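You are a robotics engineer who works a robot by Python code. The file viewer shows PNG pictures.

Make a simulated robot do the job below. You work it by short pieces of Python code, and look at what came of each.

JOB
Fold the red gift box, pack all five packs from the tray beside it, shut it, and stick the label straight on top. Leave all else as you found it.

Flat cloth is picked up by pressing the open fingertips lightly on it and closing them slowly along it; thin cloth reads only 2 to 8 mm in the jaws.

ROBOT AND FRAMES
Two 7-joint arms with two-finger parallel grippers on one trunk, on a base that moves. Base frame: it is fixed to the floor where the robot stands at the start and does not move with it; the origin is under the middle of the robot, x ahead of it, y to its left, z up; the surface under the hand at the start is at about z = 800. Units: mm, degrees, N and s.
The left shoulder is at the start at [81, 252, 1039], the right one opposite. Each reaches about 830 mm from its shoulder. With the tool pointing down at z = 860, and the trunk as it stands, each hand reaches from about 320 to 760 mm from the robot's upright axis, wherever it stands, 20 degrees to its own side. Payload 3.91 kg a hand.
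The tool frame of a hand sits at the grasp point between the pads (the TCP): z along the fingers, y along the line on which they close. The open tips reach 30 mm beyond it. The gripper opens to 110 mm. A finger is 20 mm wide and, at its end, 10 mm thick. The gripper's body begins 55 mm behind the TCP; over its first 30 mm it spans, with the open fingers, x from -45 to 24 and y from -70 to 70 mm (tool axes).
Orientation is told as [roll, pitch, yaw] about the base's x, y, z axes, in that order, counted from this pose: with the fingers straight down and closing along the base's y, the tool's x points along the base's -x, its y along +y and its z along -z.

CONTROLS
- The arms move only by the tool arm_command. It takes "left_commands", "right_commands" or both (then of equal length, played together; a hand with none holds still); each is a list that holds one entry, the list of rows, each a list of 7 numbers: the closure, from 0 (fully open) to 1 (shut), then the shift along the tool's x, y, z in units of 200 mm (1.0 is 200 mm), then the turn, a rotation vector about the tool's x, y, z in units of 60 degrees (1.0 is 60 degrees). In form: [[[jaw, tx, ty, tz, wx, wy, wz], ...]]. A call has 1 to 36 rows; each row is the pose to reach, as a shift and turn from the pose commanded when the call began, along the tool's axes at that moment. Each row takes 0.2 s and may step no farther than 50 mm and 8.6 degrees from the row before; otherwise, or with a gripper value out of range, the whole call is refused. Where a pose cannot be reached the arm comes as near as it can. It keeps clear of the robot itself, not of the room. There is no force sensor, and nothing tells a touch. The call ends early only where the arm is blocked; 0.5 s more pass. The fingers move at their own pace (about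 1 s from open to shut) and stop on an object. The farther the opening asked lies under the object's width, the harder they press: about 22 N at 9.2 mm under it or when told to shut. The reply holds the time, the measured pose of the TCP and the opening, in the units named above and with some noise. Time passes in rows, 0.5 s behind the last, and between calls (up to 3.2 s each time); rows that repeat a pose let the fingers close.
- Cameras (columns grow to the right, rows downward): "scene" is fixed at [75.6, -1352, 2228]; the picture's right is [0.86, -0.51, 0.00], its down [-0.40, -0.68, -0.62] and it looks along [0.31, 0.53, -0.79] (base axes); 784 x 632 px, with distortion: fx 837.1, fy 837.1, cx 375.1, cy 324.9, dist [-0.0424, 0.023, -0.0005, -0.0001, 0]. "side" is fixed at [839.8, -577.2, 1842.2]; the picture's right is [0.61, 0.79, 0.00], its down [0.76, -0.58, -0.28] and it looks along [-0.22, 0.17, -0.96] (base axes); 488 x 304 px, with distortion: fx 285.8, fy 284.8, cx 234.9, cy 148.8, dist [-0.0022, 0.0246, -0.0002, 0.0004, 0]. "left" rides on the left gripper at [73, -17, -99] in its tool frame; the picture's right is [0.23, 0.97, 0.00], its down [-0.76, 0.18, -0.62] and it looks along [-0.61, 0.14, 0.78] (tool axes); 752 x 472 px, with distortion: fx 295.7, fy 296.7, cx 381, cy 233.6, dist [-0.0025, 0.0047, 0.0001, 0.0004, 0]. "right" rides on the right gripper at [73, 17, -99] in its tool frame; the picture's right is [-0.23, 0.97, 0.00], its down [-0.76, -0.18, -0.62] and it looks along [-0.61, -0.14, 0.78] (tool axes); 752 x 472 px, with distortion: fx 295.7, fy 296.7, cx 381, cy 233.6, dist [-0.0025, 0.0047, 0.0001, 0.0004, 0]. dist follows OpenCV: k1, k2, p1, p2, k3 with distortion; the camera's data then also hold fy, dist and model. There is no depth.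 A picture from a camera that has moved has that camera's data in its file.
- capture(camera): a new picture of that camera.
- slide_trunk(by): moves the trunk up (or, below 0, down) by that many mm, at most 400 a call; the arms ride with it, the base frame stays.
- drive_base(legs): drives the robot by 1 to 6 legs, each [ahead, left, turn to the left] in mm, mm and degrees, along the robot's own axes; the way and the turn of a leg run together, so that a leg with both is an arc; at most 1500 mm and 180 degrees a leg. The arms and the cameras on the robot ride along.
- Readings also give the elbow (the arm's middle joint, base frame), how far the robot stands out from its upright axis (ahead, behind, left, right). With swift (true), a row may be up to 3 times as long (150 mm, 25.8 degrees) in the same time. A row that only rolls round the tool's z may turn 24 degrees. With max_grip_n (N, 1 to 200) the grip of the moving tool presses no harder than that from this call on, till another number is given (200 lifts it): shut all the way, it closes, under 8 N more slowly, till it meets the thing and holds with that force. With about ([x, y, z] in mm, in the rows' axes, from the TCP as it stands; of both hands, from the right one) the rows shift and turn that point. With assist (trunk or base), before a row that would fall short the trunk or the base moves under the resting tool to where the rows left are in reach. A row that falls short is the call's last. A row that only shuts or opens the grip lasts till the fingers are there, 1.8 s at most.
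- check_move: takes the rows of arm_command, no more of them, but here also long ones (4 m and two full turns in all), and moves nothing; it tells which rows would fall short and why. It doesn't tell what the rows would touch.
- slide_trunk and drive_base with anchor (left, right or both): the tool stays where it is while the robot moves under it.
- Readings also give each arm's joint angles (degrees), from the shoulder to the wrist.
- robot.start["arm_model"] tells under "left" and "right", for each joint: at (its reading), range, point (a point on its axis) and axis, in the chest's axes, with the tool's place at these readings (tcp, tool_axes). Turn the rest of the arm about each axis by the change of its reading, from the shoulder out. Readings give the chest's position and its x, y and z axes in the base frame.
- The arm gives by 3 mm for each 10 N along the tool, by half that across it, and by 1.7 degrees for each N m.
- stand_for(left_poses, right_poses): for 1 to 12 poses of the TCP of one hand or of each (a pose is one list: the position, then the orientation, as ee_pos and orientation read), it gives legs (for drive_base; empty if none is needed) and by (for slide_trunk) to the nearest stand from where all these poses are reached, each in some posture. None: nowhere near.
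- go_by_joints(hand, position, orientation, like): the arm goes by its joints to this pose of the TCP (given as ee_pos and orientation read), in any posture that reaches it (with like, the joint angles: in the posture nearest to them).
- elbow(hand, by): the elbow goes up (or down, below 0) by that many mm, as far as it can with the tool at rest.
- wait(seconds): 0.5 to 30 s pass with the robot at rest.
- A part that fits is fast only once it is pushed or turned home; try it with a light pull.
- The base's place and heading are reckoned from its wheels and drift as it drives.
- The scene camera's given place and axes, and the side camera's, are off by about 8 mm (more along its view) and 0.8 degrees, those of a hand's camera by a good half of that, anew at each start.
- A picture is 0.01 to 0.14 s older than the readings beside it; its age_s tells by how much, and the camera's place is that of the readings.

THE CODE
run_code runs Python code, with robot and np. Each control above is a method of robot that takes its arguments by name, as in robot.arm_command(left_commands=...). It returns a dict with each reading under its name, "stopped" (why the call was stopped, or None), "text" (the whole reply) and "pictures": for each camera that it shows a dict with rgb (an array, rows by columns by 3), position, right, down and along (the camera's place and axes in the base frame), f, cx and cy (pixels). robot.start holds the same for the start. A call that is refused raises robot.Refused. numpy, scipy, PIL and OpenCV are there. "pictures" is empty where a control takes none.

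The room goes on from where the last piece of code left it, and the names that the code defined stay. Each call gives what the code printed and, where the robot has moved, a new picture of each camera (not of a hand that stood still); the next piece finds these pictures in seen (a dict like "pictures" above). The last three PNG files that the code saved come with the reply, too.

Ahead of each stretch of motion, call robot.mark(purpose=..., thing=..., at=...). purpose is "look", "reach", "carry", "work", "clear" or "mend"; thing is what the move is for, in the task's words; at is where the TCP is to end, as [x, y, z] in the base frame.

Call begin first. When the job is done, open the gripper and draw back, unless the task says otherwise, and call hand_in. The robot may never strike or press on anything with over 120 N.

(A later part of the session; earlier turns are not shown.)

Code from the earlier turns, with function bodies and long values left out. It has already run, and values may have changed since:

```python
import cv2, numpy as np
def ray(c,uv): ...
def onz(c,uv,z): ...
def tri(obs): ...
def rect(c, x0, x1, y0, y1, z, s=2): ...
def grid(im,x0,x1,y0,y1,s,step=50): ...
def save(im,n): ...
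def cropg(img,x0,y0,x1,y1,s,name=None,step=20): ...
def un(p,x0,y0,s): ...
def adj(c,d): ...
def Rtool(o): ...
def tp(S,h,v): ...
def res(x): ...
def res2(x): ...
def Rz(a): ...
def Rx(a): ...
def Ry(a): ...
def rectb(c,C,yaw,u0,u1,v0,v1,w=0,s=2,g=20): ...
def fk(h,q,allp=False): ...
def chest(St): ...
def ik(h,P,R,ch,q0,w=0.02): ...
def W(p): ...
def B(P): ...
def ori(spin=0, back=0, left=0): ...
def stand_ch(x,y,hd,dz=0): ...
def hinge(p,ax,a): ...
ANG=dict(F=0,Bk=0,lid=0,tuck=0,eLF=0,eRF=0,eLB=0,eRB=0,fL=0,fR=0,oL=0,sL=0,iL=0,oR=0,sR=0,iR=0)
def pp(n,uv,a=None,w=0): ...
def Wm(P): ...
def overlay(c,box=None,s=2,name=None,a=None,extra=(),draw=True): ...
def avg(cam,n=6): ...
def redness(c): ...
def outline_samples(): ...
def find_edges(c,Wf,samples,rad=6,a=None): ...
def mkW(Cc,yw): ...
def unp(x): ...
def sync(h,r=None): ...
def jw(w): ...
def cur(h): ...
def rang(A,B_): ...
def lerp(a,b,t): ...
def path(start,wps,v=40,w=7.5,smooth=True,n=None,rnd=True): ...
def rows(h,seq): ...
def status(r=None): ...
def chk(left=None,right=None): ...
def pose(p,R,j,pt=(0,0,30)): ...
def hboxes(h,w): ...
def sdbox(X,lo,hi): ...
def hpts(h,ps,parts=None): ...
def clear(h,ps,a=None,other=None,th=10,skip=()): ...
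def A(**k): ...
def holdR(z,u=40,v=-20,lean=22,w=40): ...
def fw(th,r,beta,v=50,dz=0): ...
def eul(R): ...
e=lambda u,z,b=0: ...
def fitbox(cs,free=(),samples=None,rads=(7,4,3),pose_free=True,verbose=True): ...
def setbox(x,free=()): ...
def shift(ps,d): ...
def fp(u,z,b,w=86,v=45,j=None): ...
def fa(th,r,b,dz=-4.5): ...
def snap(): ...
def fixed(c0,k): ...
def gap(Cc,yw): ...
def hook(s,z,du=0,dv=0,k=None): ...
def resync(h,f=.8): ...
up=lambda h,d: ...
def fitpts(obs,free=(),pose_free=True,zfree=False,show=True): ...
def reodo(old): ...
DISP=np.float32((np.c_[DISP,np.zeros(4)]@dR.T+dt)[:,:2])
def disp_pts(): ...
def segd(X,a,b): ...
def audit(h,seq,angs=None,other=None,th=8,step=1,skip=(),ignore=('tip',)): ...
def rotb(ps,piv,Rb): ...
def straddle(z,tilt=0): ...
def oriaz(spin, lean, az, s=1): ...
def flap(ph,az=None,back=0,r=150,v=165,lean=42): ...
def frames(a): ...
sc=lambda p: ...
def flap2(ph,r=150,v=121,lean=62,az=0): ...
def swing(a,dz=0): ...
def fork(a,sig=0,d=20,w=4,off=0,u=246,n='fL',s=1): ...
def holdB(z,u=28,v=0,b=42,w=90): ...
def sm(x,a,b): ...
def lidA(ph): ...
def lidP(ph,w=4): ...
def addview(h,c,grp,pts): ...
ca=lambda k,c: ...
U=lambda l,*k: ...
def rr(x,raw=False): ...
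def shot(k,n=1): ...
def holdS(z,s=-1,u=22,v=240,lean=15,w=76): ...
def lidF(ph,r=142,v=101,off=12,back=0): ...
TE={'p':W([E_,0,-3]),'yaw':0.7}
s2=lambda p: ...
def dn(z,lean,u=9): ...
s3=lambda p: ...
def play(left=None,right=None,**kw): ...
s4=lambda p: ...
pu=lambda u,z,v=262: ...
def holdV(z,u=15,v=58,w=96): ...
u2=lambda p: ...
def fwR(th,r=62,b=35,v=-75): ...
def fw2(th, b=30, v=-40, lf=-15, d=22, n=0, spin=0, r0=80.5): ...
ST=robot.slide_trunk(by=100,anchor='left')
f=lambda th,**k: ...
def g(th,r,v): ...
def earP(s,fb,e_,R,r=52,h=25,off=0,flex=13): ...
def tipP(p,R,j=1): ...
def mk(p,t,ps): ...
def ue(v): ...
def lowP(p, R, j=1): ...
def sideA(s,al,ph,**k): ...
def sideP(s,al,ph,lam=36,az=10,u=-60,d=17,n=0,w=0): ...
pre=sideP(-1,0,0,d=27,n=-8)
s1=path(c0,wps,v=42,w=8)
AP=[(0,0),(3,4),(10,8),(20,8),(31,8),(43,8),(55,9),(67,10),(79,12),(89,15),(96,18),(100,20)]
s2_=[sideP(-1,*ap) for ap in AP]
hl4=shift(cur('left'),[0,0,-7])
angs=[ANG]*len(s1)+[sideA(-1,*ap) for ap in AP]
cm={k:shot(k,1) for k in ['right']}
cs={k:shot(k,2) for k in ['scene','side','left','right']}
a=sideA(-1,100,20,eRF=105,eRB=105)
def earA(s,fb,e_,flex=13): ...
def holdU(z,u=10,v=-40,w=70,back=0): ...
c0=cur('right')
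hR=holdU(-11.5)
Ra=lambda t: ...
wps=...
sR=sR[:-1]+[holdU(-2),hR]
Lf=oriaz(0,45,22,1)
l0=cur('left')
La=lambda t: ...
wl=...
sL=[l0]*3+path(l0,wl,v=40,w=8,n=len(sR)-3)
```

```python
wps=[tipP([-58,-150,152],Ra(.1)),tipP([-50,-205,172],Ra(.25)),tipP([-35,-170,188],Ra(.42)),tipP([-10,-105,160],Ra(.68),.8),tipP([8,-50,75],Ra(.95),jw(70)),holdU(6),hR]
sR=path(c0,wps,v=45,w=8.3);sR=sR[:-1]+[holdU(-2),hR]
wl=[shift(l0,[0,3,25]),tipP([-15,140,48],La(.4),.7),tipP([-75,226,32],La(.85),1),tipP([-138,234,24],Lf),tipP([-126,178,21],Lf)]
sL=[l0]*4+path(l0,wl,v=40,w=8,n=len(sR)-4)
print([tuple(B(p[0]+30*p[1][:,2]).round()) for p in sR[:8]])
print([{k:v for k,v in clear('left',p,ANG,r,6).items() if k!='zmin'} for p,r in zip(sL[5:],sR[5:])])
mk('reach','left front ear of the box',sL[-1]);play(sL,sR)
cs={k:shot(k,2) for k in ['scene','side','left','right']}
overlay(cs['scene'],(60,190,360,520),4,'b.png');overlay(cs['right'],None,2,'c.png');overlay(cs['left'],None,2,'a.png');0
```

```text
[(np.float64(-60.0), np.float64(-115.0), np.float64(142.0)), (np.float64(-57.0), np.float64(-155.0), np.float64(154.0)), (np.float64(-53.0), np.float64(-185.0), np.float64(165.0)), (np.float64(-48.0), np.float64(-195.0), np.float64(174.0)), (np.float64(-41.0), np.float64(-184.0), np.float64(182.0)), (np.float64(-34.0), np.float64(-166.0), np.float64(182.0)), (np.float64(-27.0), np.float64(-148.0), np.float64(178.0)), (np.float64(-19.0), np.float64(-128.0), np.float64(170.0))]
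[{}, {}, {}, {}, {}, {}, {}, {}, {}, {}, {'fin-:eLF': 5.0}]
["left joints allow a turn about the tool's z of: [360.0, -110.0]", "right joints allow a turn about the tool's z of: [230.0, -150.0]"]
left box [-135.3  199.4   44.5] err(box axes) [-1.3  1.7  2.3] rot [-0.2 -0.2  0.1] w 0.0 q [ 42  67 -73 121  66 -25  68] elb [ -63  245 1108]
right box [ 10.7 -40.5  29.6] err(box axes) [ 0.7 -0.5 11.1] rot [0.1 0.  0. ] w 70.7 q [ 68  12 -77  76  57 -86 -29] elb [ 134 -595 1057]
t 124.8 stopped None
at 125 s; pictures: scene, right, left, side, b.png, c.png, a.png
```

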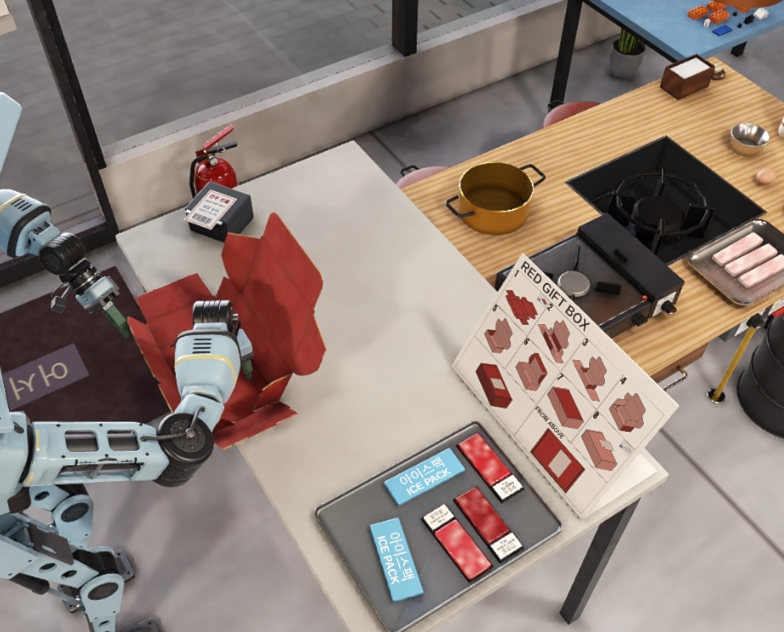

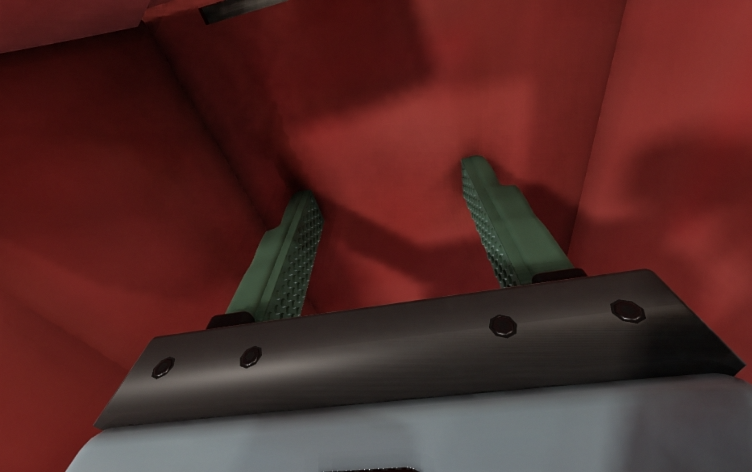

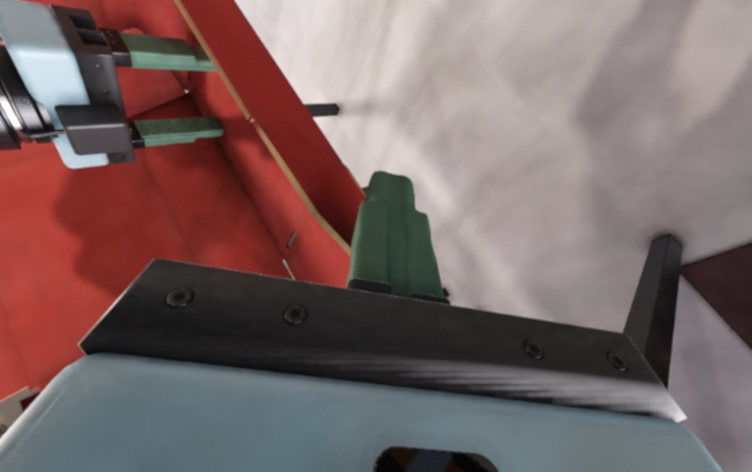

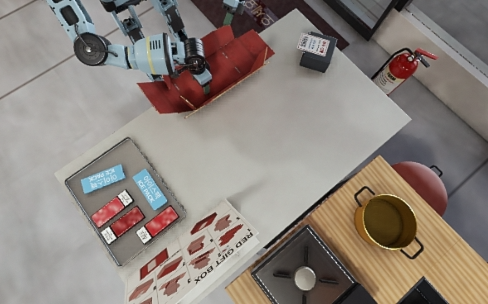

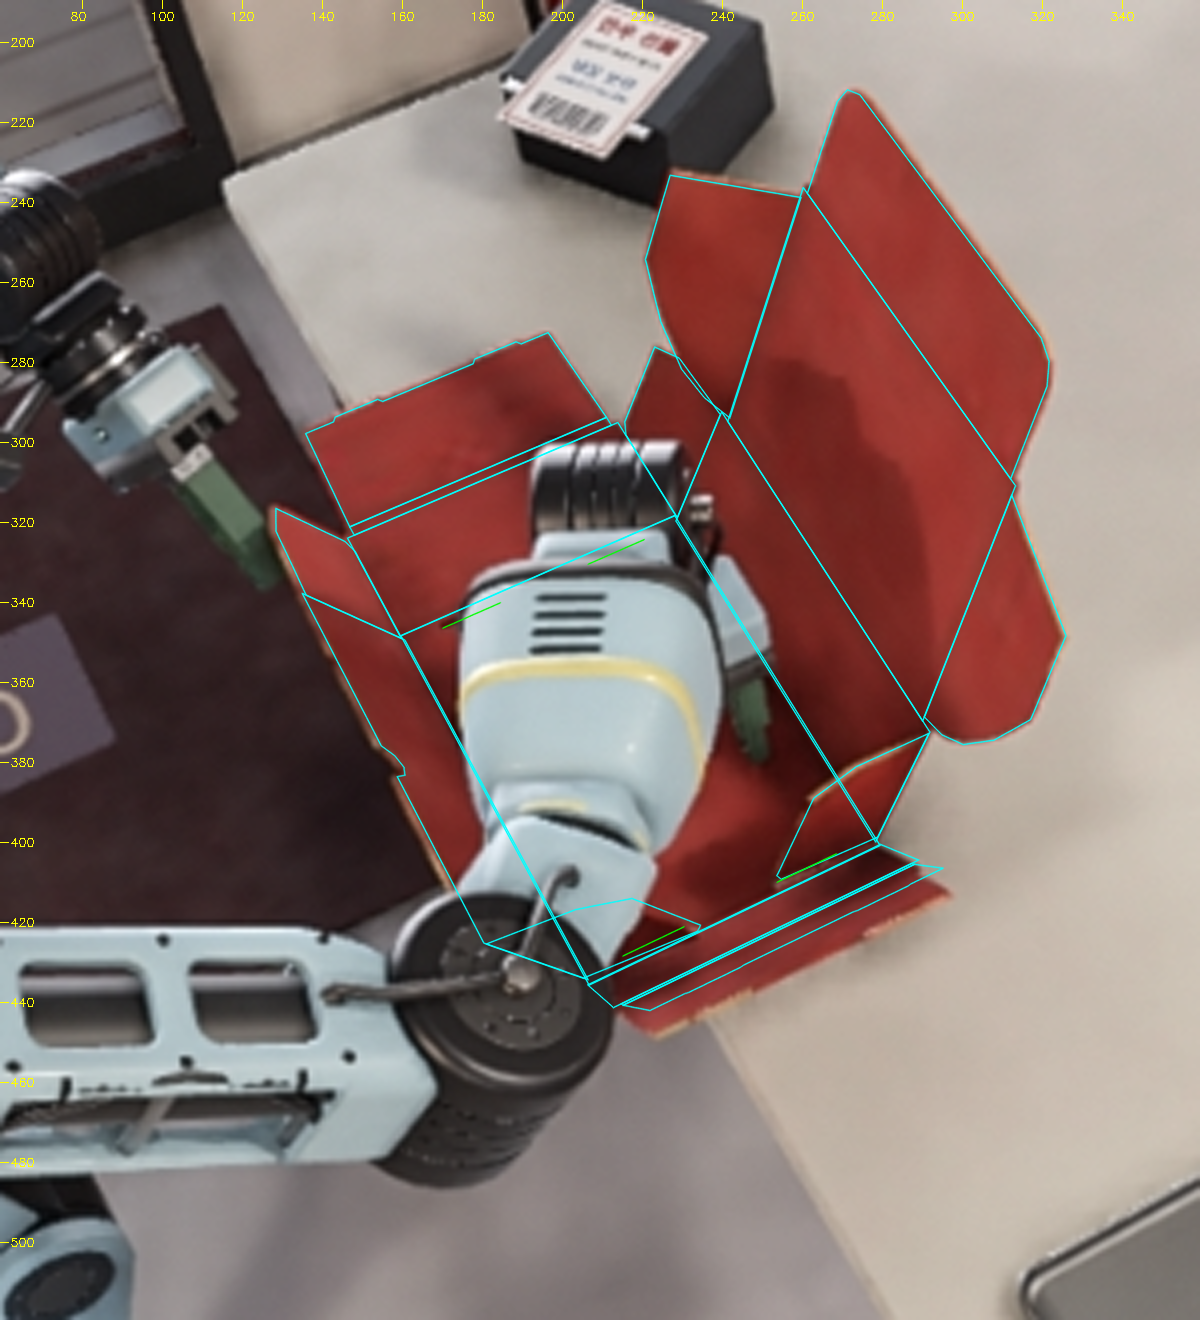

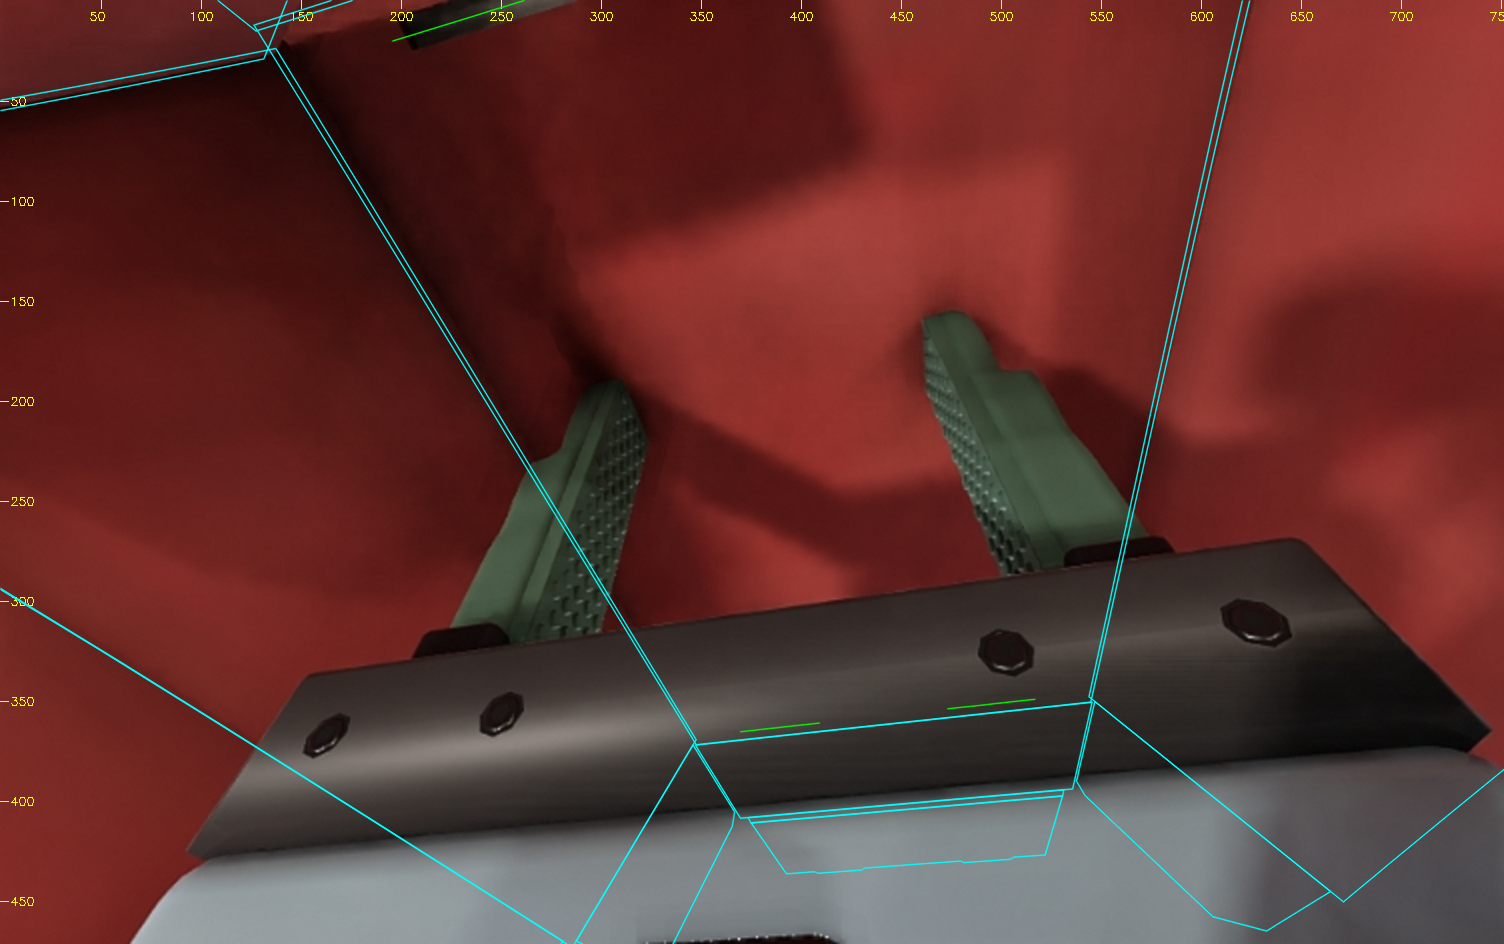

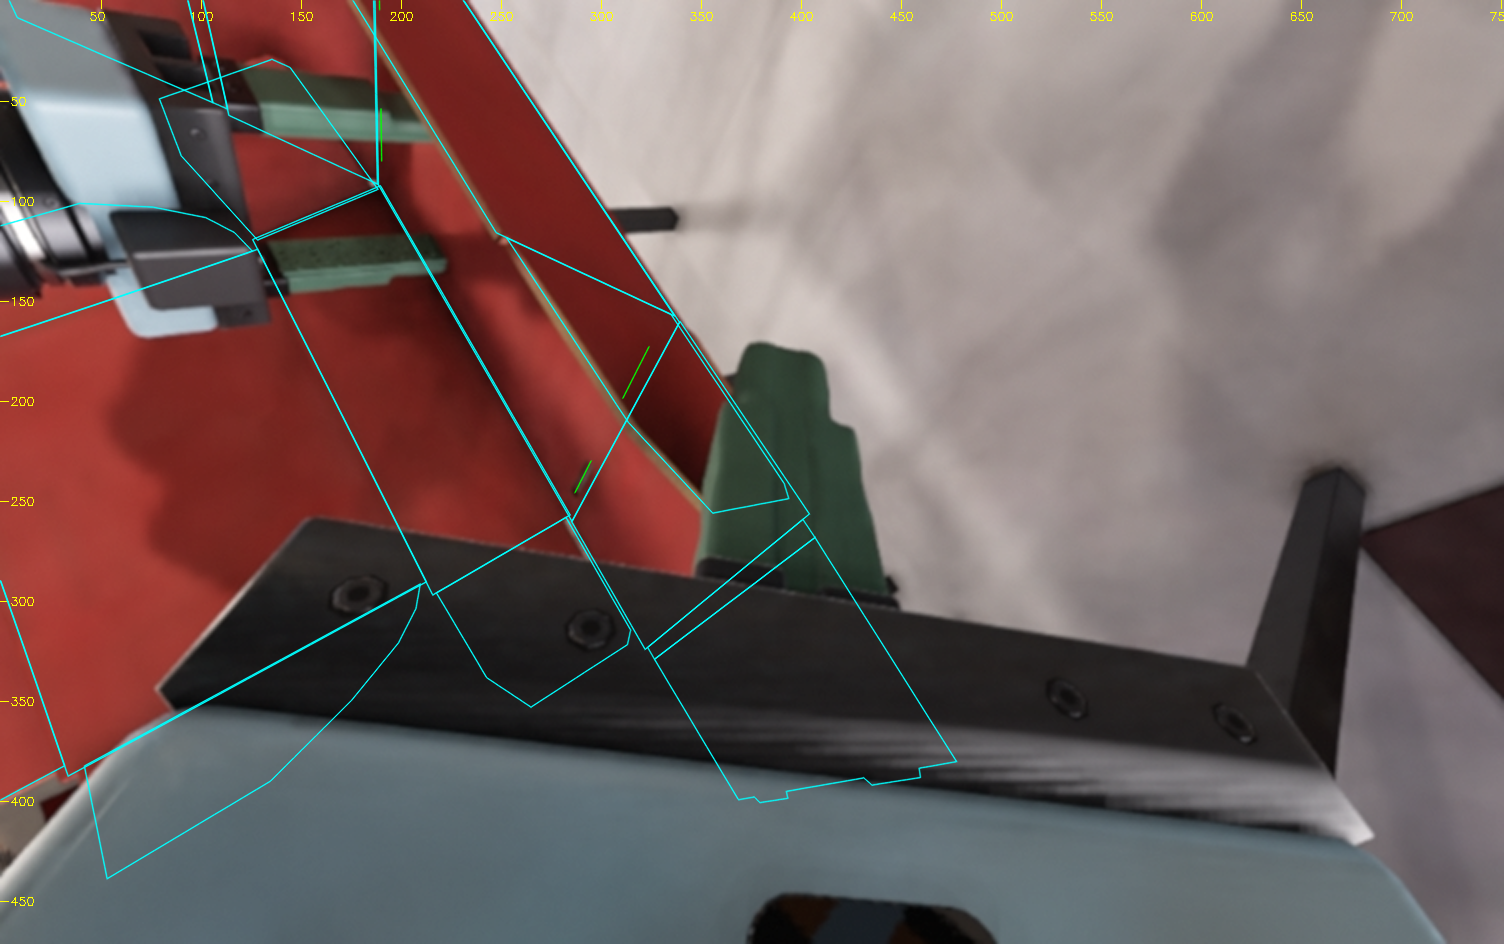

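```python
ANG.update(oR=42,sR=1,iR=1,eLF=0)
q=ST['left_joint angles'];ch=chest(ST)
def worst(e_,R,h=25):
    ps=earP(1,1,e_,R,52,h);out={}
    for fl in (0,13,24):
        a=earA(1,1,e_,fl)[1] if e_<90 else A(Bk=61+(fl-10)*.5,eLB=e_)
        a['eLF']=70
        for k,v in clear('left',ps,a,cur('right'),30,skip=('eLB','base','oL','sL','iL')).items(): out[k]=min(out.get(k,99),v)
    return ps,out
for lean,az in [(45,20),(45,35),(45,48),(55,20),(55,35),(60,30)]:
    R=oriaz(0,lean,az,1);print('---',lean,az);qq=q
    for e_ in [0,30,60,90,115,135]:
        ps,o=worst(e_,R)
        for t in np.linspace(0.2,1,5) if e_==0 else [1]:
            p2=lerp(cur('left'),ps,t);qq,er,mg,el=ik('left',p2[0],p2[1],ch,qq)
        print(e_,round(er),round(mg),{k:v for k,v in o.items() if v<12})
```

```text
--- 45 20
0 0 62 {'zmin': 10.4}
30 0 64 {}
60 0 57 {'body:fL': 11.1}
90 0 53 {}
115 0 53 {}
135 0 56 {'lump:fL': 9.5}
--- 45 35
0 0 62 {'zmin': 10.7}
30 0 54 {'body:fL': 7.4}
60 0 48 {}
90 0 44 {}
115 0 45 {}
135 0 48 {}
--- 45 48
0 0 55 {'body:fL': 8.2, 'zmin': 10.8}
30 0 47 {'body:fL': 3.9}
60 0 42 {}
90 0 39 {}
115 0 39 {'body:eLF': 8.6}
135 0 42 {'body:eLF': -4.2}
--- 55 20
0 0 58 {'zmin': 8.5}
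30 0 62 {}
60 0 60 {}
90 0 56 {}
115 0 56 {}
135 0 58 {}
--- 55 35
0 0 63 {'zmin': 9.4}
30 0 56 {}
60 0 50 {}
90 0 46 {}
115 0 46 {}
135 0 49 {}
--- 60 30
0 0 58 {'zmin': -0.7}
30 0 61 {'zmin': 8.9}
60 0 55 {}
90 0 50 {}
115 0 51 {}
135 0 53 {'cam:eLF': 9.2}
at 125 s; pictures: none, as the robot has not moved
```

```python
cs={k:shot(k,4) for k in ['scene','side']}
ex=[[np.r_[p,z] for p in list(DISP)+[DISP[0]]] for z in (801,879)]
overlay(cs['scene'],(170,170,270,250),12,'a.png',extra=ex,draw=False);overlay(cs['side'],(285,20,345,80),16,'b.png',extra=ex,draw=False);print(DISP)
```

```text
[[471.11  43.69]
 [556.34  93.15]
 [492.91 193.71]
 [405.44 139.46]]
at 125 s; pictures: a.png, b.png
```

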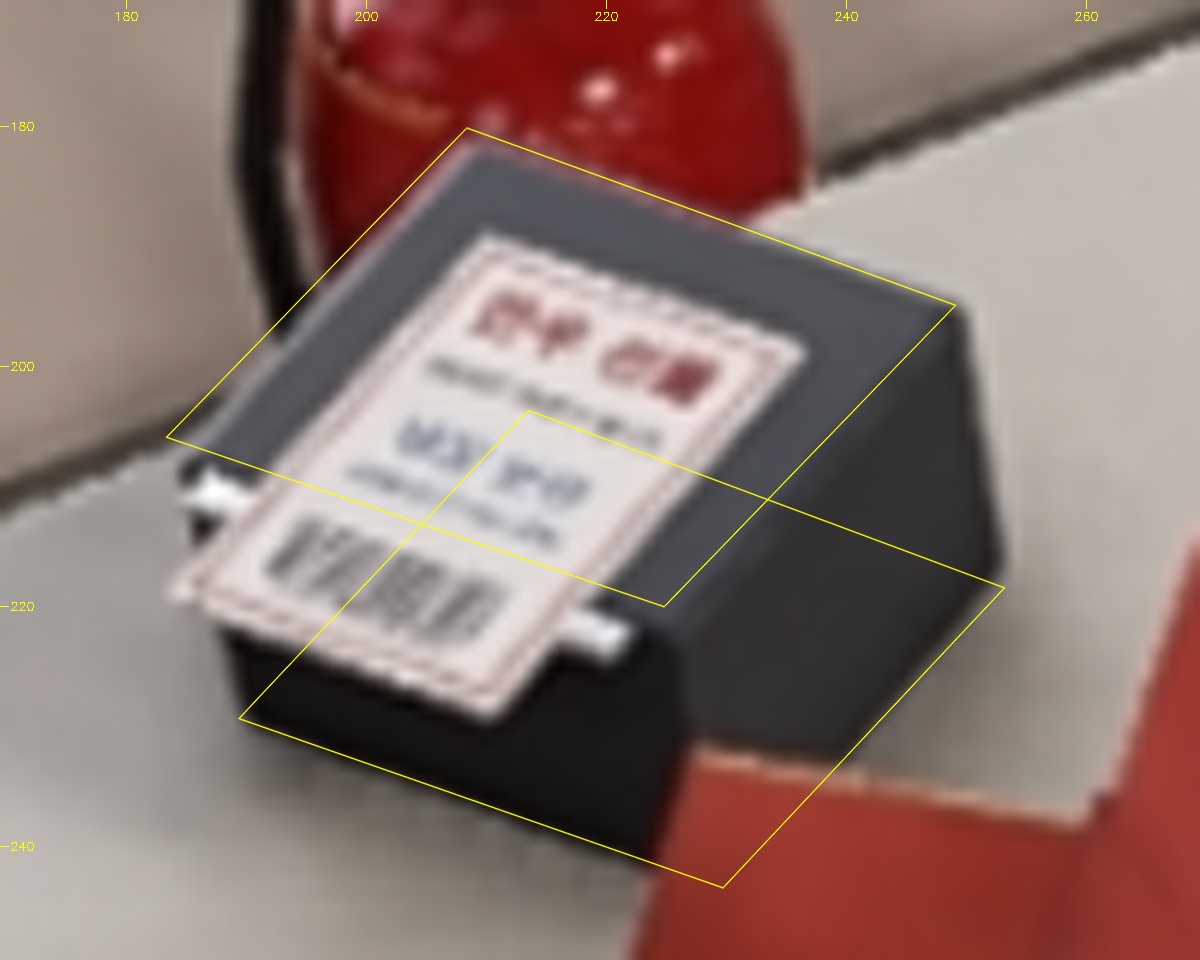

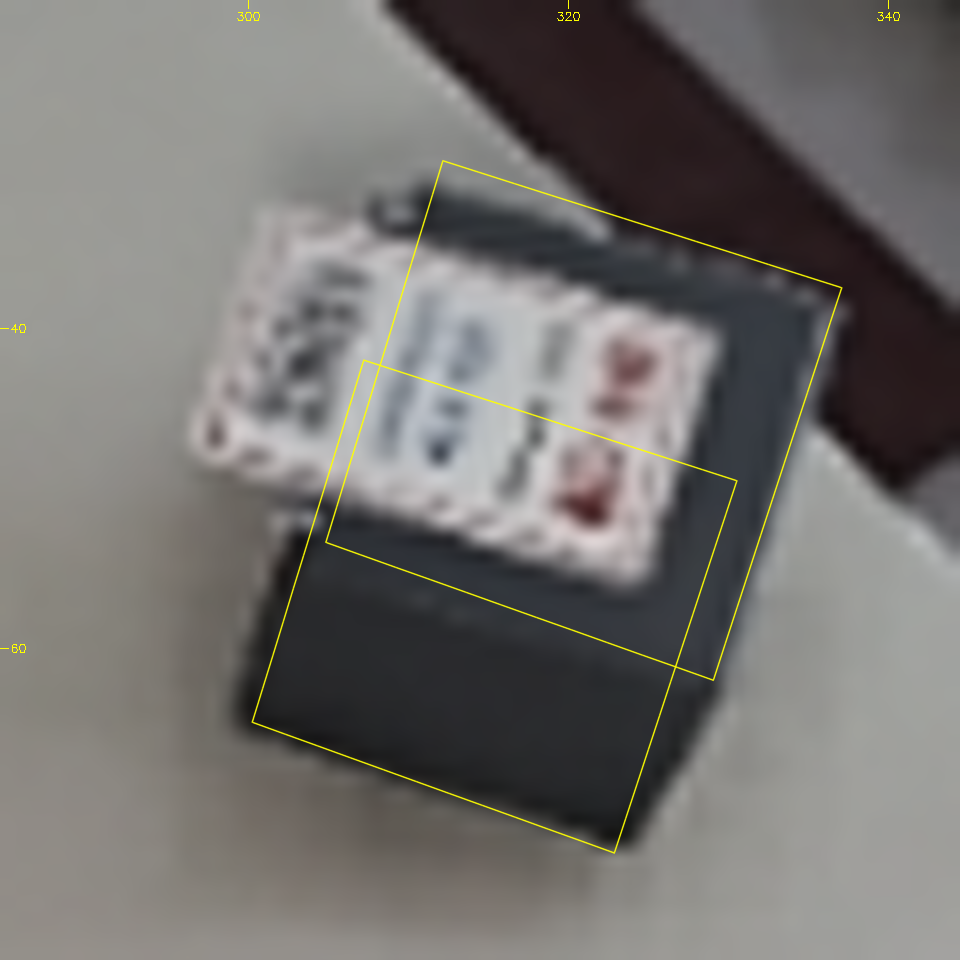

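```python
Sp=[(492,722),(165,596),(485,230),(808,350)];Dp=[(187,452),(262,200),(725,325),(645,590)]
LAB=[]
for a_,b_ in zip(Sp,Dp):
    r=tri([(cs['scene'],un(a_,170,170,12)),(cs['side'],un(b_,285,20,16))]);print(r);LAB.append(r[0] if isinstance(r,tuple) else r)
LAB=np.array(LAB)
def disp_pts():
    P=[]
    for a,b in zip(DISP,np.roll(DISP,1,0)):
        for z in (815,845,880): P+=[np.r_[p,z] for p in np.linspace(a,b,10)]
    for a,b in zip(LAB,np.roll(LAB,1,0)): P+=list(np.linspace(a,b,10))
    return np.array(P)
es=[0,12,28,46,64,82,100,116,129,140]
sA=[earP(1,-1,e_,Lf) for e_ in es]
Lb=oriaz(0,50,30,1);Lb2=oriaz(0,51,22,1)
c1=sA[-1];La=lambda t: lerp(c1,(c1[0],Lb,1),t)[1];Lc=lambda t: lerp((c1[0],Lb,1),(c1[0],Lb2,1),t)[1]
wps=[tipP([-25,140,44],La(.2)),tipP([25,203,36],La(.6)),tipP([95,228,27],Lb),tipP([146,220,23],Lb),tipP([143,184,22],Lb)]
sB=path(c1,wps,v=42,w=8)
sC=[tipP([124,179,21],Lb)]+[earP(1,1,e_,Lc(sm(e_,-5,70)),r,h) for e_,r,h in zip(es,[54,53,52,52,52,52,52,52,52,52],[28,27,26]+[25]*7)]
angs=[earA(1,-1,e_)[1] for e_ in es]+[A(eLF=68)]*(len(sB)+1)+[{**earA(1,1,e_)[1],'eLF':68} for e_ in es]
audit('left',sA+sB+sC,angs,cur('right'),th=9,ignore=('tip',))
chk(sA+sB+sC)
```

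```text
(array([430.36,  35.07, 875.78]), [0.284598903521832, 0.28459890352199263])
(array([387.86,  94.81, 880.74]), [0.26090634610872093, 0.2609063461086277])
(array([483.88, 162.99, 879.15]), [0.1802812055216007, 0.1802812055216236])
(array([526.68,  99.59, 875.57]), [0.2861127421416413, 0.28611274214162746])
0 ik 0.0 27 elz 1101 {'fin+:eLF': 5.2, 'fin-:eLF': -2.8, 'zmin': 7.5, 'fore': 197}
1 ik 0.0 28 elz 1103 {'fin-:eLF': 3.3, 'zmin': 14.0, 'fore': 201}
2 ik 0.0 30 elz 1101 {'fin-:eLF': 6.6, 'zmin': 19.1, 'fore': 197}
3 ik 0.0 31 elz 1097 {'zmin': 25.7, 'fore': 192}
4 ik 0.0 32 elz 1091 {'zmin': 32.7, 'fore': 187}
5 ik 0.0 31 elz 1086 {'zmin': 38.2, 'fore': 184}
6 ik 0.0 31 elz 1080 {'zmin': 41.4, 'fore': 181}
7 ik 0.0 30 elz 1072 {'zmin': 41.3, 'fore': 176}
8 ik 0.0 30 elz 1064 {'zmin': 39.1, 'fore': 173}
9 ik 0.0 29 elz 1058 {'zmin': 36.1, 'fore': 170}
10 ik 0.0 32 elz 1068 {'fin+:eLF': -7.0, 'fin-:eLF': -3.4, 'zmin': 36.4, 'fore': 170}
11 ik 0.0 37 elz 1080 {'fin+:eLF': 5.5, 'fin-:eLF': 3.0, 'zmin': 35.4, 'fore': 172}
12 ik 0.0 43 elz 1086 {'zmin': 31.8, 'fore': 173}
13 ik 0.0 51 elz 1082 {'zmin': 27.0, 'fore': 171}
14 ik 0.0 61 elz 1070 {'zmin': 21.9, 'fore': 162}
15 ik 0.0 62 elz 1054 {'zmin': 17.6, 'fore': 150, 'disp': 30}
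16 ik 0.0 59 elz 1048 {'zmin': 14.8, 'fore': 136, 'disp': 25}
17 ik 0.0 58 elz 1045 {'fin-:eLB': 8.3, 'zmin': 14.3, 'fore': 131, 'disp': 32}
18 ik 0.0 61 elz 1043 {'fin+:eLB': -3.4, 'fin-:eLB': -6.9, 'zmin': 13.3, 'fore': 129}
19 ik 0.0 64 elz 1043 {'fin+:eLB': -0.3, 'fin-:eLB': -0.8, 'zmin': 13.0, 'fore': 131}
20 ik 0.0 63 elz 1044 {'fin+:eLB': -1.9, 'fin-:eLB': -6.9, 'zmin': 17.1, 'fore': 135}
21 ik 0.0 61 elz 1044 {'fin+:eLB': 0.7, 'fin-:eLB': -3.2, 'zmin': 19.7, 'fore': 138}
22 ik 0.0 59 elz 1044 {'fin-:eLB': 4.3, 'zmin': 23.9, 'fore': 140}
23 ik 0.0 56 elz 1045 {'zmin': 30.1, 'fore': 142}
24 ik 0.0 54 elz 1045 {'zmin': 36.2, 'fore': 143}
25 ik 0.0 53 elz 1042 {'zmin': 39.2, 'fore': 140}
26 ik 0.0 53 elz 1038 {'zmin': 38.1, 'fore': 136}
27 ik 0.0 55 elz 1035 {'zmin': 36.1, 'fore': 127}
28 ik 0.0 56 elz 1032 {'zmin': 33.3, 'fore': 118}
29 rows: every row is in reach
at 125 s; pictures: scene, side
```

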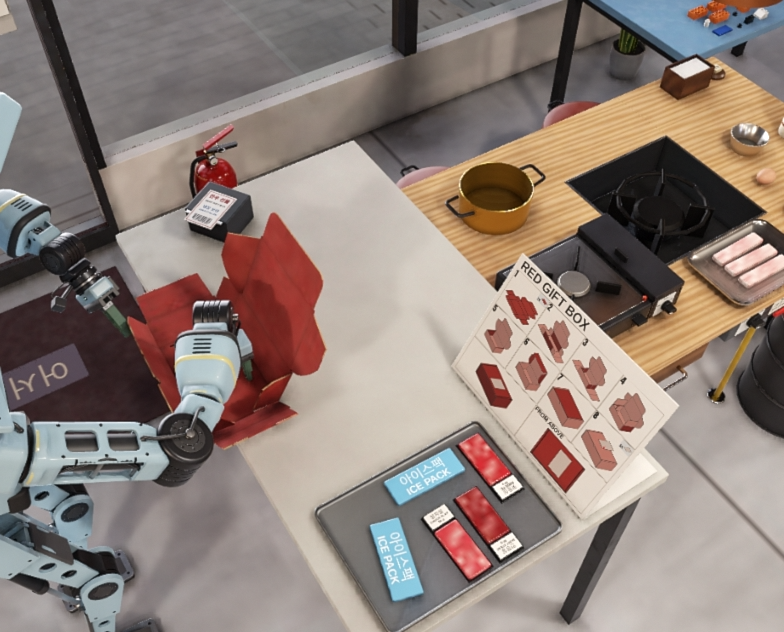

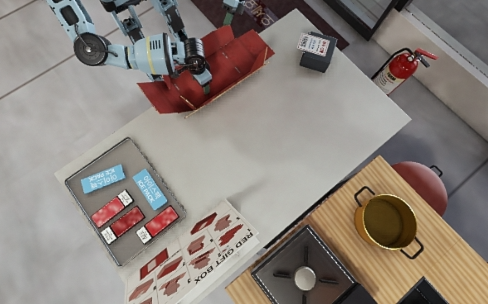

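```python
Lb=oriaz(0,46,34,1)
wps=[tipP([-25,140,44],La(.2)),tipP([25,203,36],La(.6)),tipP([97,227,27],Lb),tipP([148,219,23],Lb),tipP([146,184,22],Lb)]
sB=path(c1,wps,v=42,w=8)
sC=[tipP([126,179,21],Lc(.1))]+[earP(1,1,e_,Lc(sm(e_,-25,50)),r,h) for e_,r,h in zip(es,[54,53,52,52,52,52,52,52,52,52],[28,27,26]+[25]*7)]
audit('left',sB[3:]+sC[:4],[A(eLF=68)]*(len(sB)-2)+[{**earA(1,1,e_,22)[1],'eLF':68} for e_ in es],cur('right'),th=9,ignore=('tip',))
mk('work','left front ear of the box',sA[-1]);play(sA)
cm={k:shot(k,1) for k in ['left','scene']};overlay(cm['scene'],(60,190,360,520),4,'a.png',earA(1,-1,138)[1])
mk('reach','left back ear of the box',sB[-1]);play(sB)
ANG['eLF']=70
cs={k:shot(k,2) for k in ['scene','side','left','right']}
overlay(cs['scene'],(60,190,360,520),4,'b.png');overlay(cs['left'],None,2,'c.png');0
```

```text
0 ik 0.0 49 elz 1092 {'zmin': 27.3, 'fore': 175}
1 ik 0.0 58 elz 1084 {'zmin': 22.3, 'fore': 169}
2 ik 0.0 67 elz 1075 {'zmin': 18.1, 'fore': 159, 'disp': 36}
3 ik 0.0 61 elz 1068 {'zmin': 15.3, 'fore': 147, 'disp': 34}
4 ik 0.0 60 elz 1066 {'fin+:eLB': 8.6, 'fin-:eLB': 8.6, 'zmin': 14.8, 'fore': 142}
5 ik 0.0 63 elz 1064 {'fin+:eLB': -4.3, 'fin-:eLB': -7.7, 'zmin': 13.7, 'fore': 140}
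6 ik 0.0 65 elz 1063 {'fin+:eLB': -1.8, 'fin-:eLB': -3.0, 'zmin': 13.2, 'fore': 140}
7 ik 0.0 63 elz 1061 {'fin+:eLB': -3.9, 'fin-:eLB': -5.8, 'zmin': 17.3, 'fore': 143}
8 ik 0.0 63 elz 1058 {'fin+:eLB': 6.2, 'fin-:eLB': 3.4, 'zmin': 19.7, 'fore': 142}
["left joints allow a turn about the tool's z of: [360.0, -140.0]"]
left box [-69.3 114.8  66.5] err(box axes) [-0.2  3.1  2.1] rot [-0.2 -0.3  0.1] w 0.0 q [ 51  51 -72 115  60 -37  80] elb [   5  194 1065]
right box [ 10.7 -40.4  29.6] err(box axes) [ 0.7 -0.4 11.1] rot [ 0.1 -0.2  0. ] w 70.6 q [ 68  12 -77  76  57 -86 -29] elb [ 133 -598 1058]
t 127.3 stopped None
["left joints allow a turn about the tool's z of: [210.0, -130.0]"]
left box [133.1 204.2  48.7] err(box axes) [-0.8  2.3  5.9] rot [-0.1 -0.4 -0.1] w 0.0 q [ 62  38 -66  70  94 -38  44] elb [  74  131 1066]
right box [ 10.7 -40.4  29.6] err(box axes) [ 0.7 -0.4 11.1] rot [ 0.1 -0.2  0. ] w 70.6 q [ 68  12 -77  76  57 -86 -29] elb [ 133 -598 1058]
t 129.6 stopped None
at 130 s; pictures: scene, left, side, a.png, b.png, c.png
```

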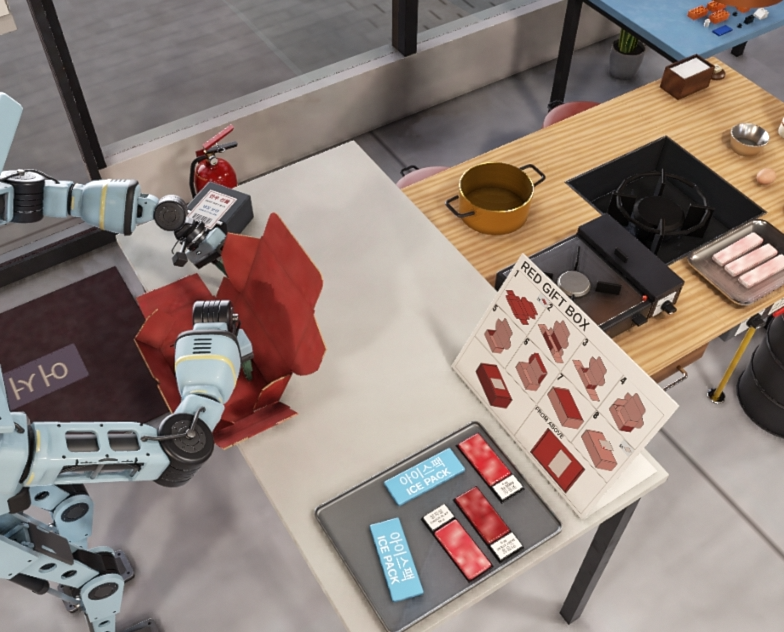

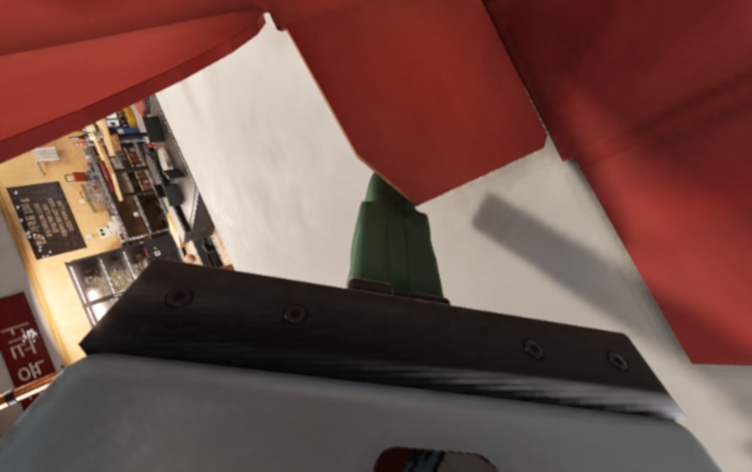

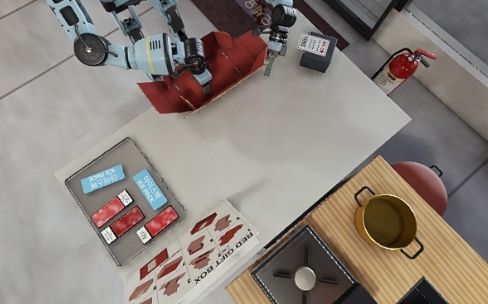

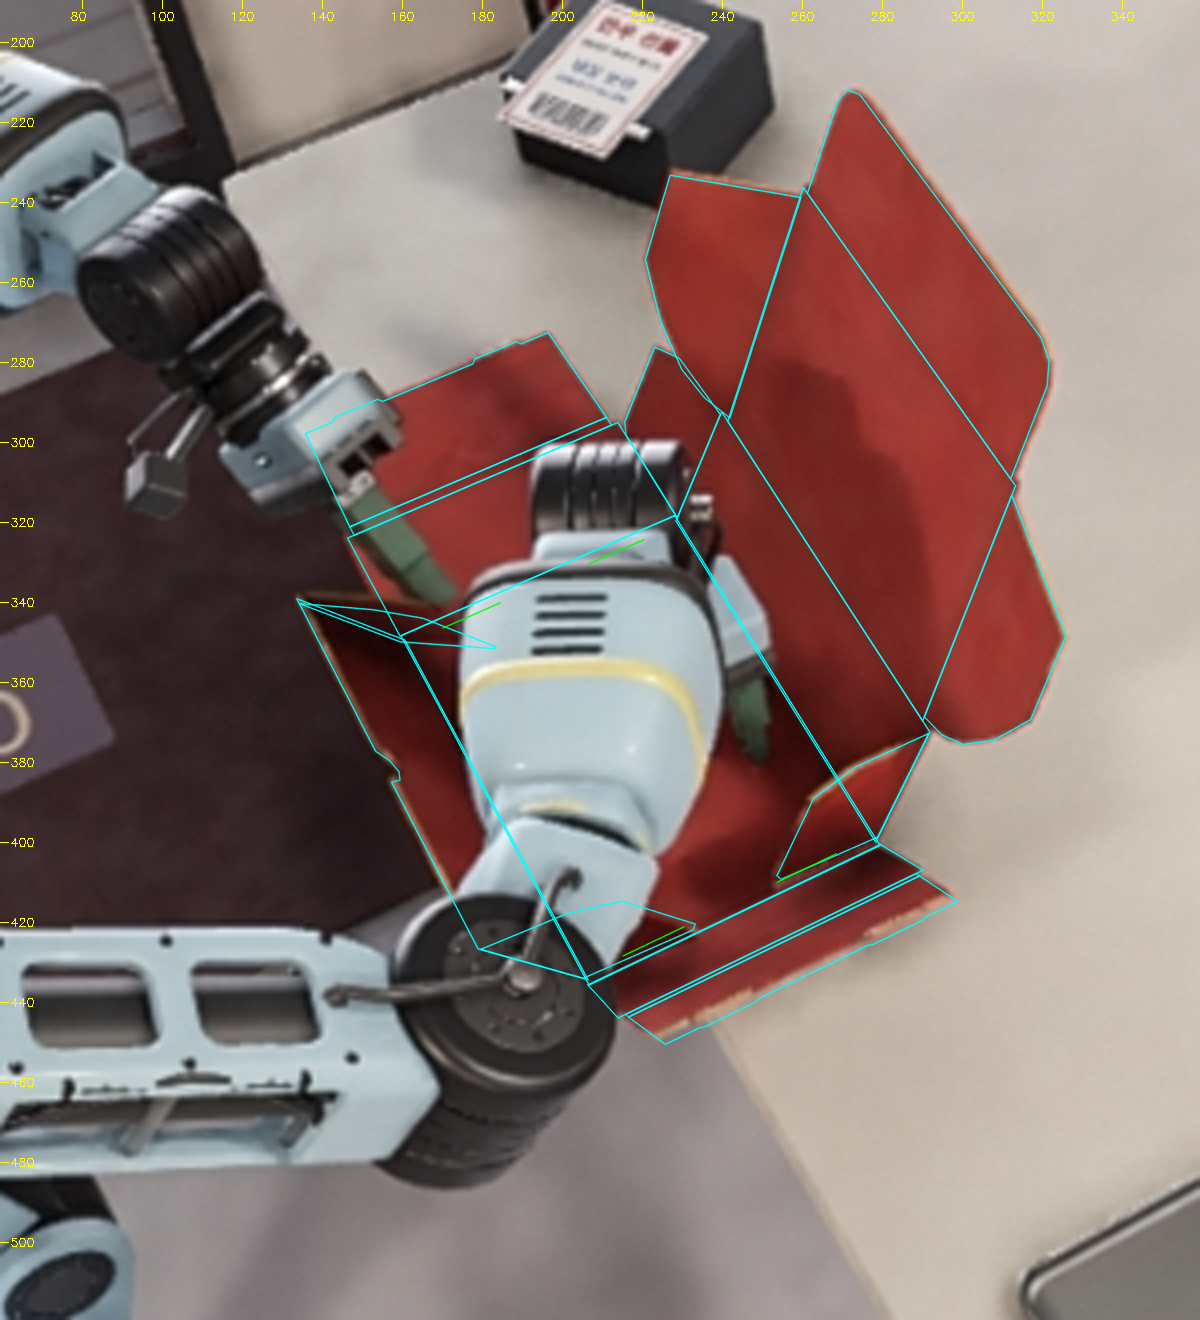

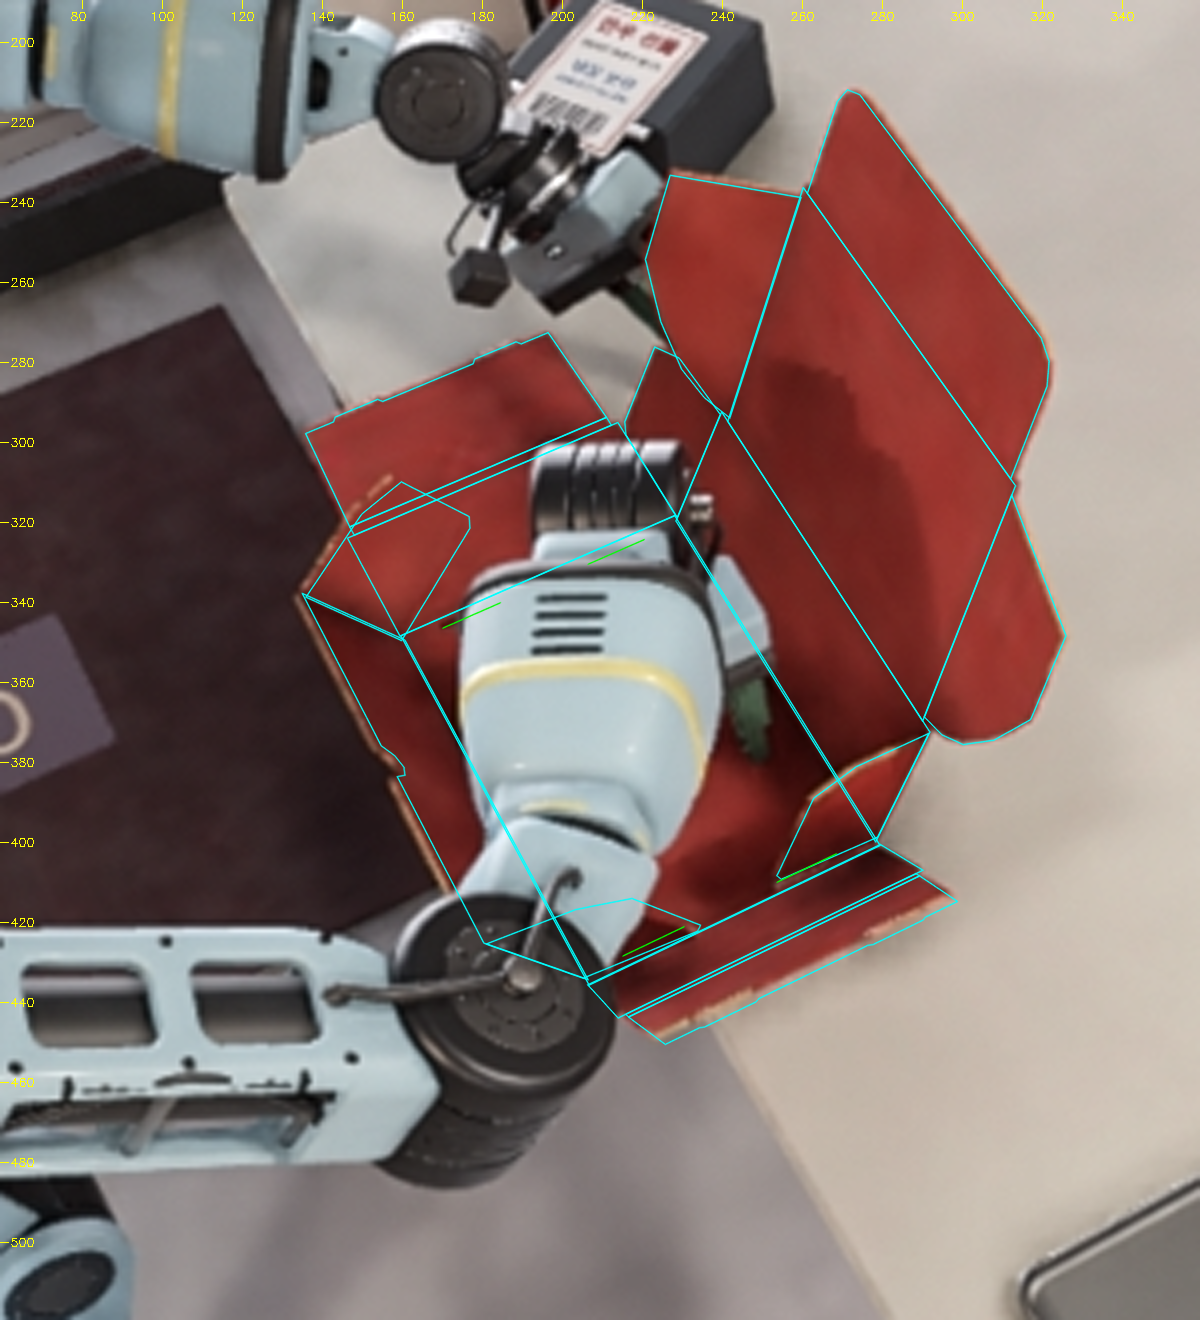

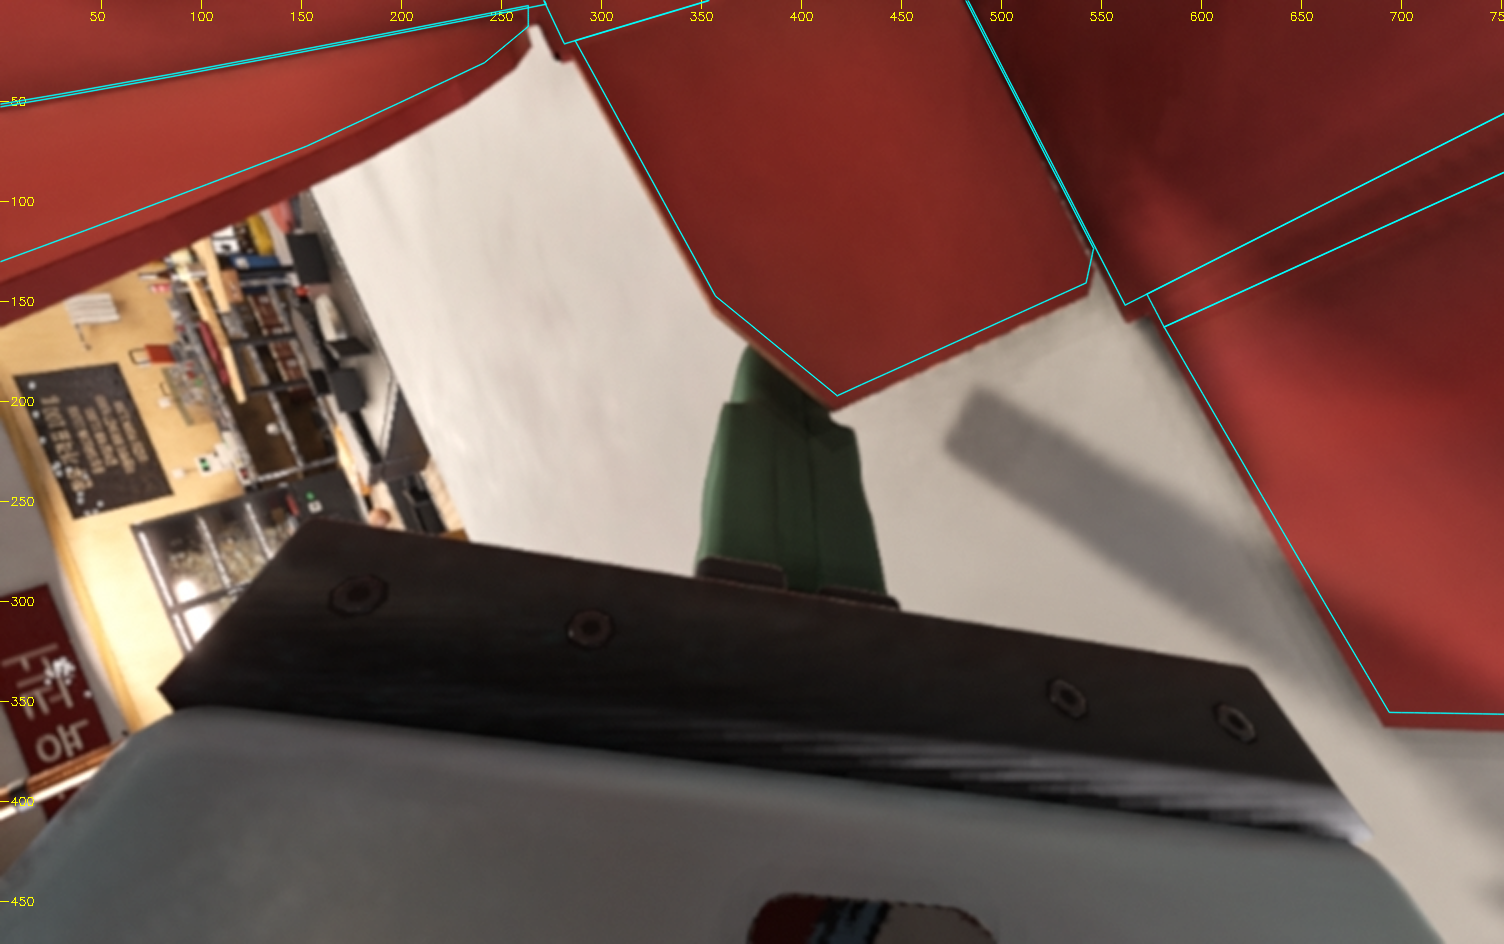

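```python
resync('left',.75);ANG.update(eLF=64,F=57,oR=43.5)
mk('work','left back ear of the box',sC[-1]);play(sC)
cs={k:shot(k,2) for k in ['scene','side','left','right']}
a=earA(1,1,138)[1]
overlay(cs['scene'],(60,190,360,520),4,'b.png',a);overlay(cs['left'],None,2,'c.png',a);0
```

```text
["left joints allow a turn about the tool's z of: [220.0, -120.0]"]
left box [ 54.9 111.7  58.6] err(box axes) [ 2.2 -0.1 -1.3] rot [ 0.1 -0.2  0.2] w 0.0 q [ 59  39 -70  87  89 -35  48] elb [  58  139 1055]
right box [ 10.7 -40.4  29.6] err(box axes) [ 0.7 -0.4 11.1] rot [ 0.1 -0.2  0. ] w 70.6 q [ 68  12 -77  76  57 -86 -29] elb [ 133 -598 1058]
t 132.8 stopped None
at 133 s; pictures: scene, left, side, b.png, c.png
```

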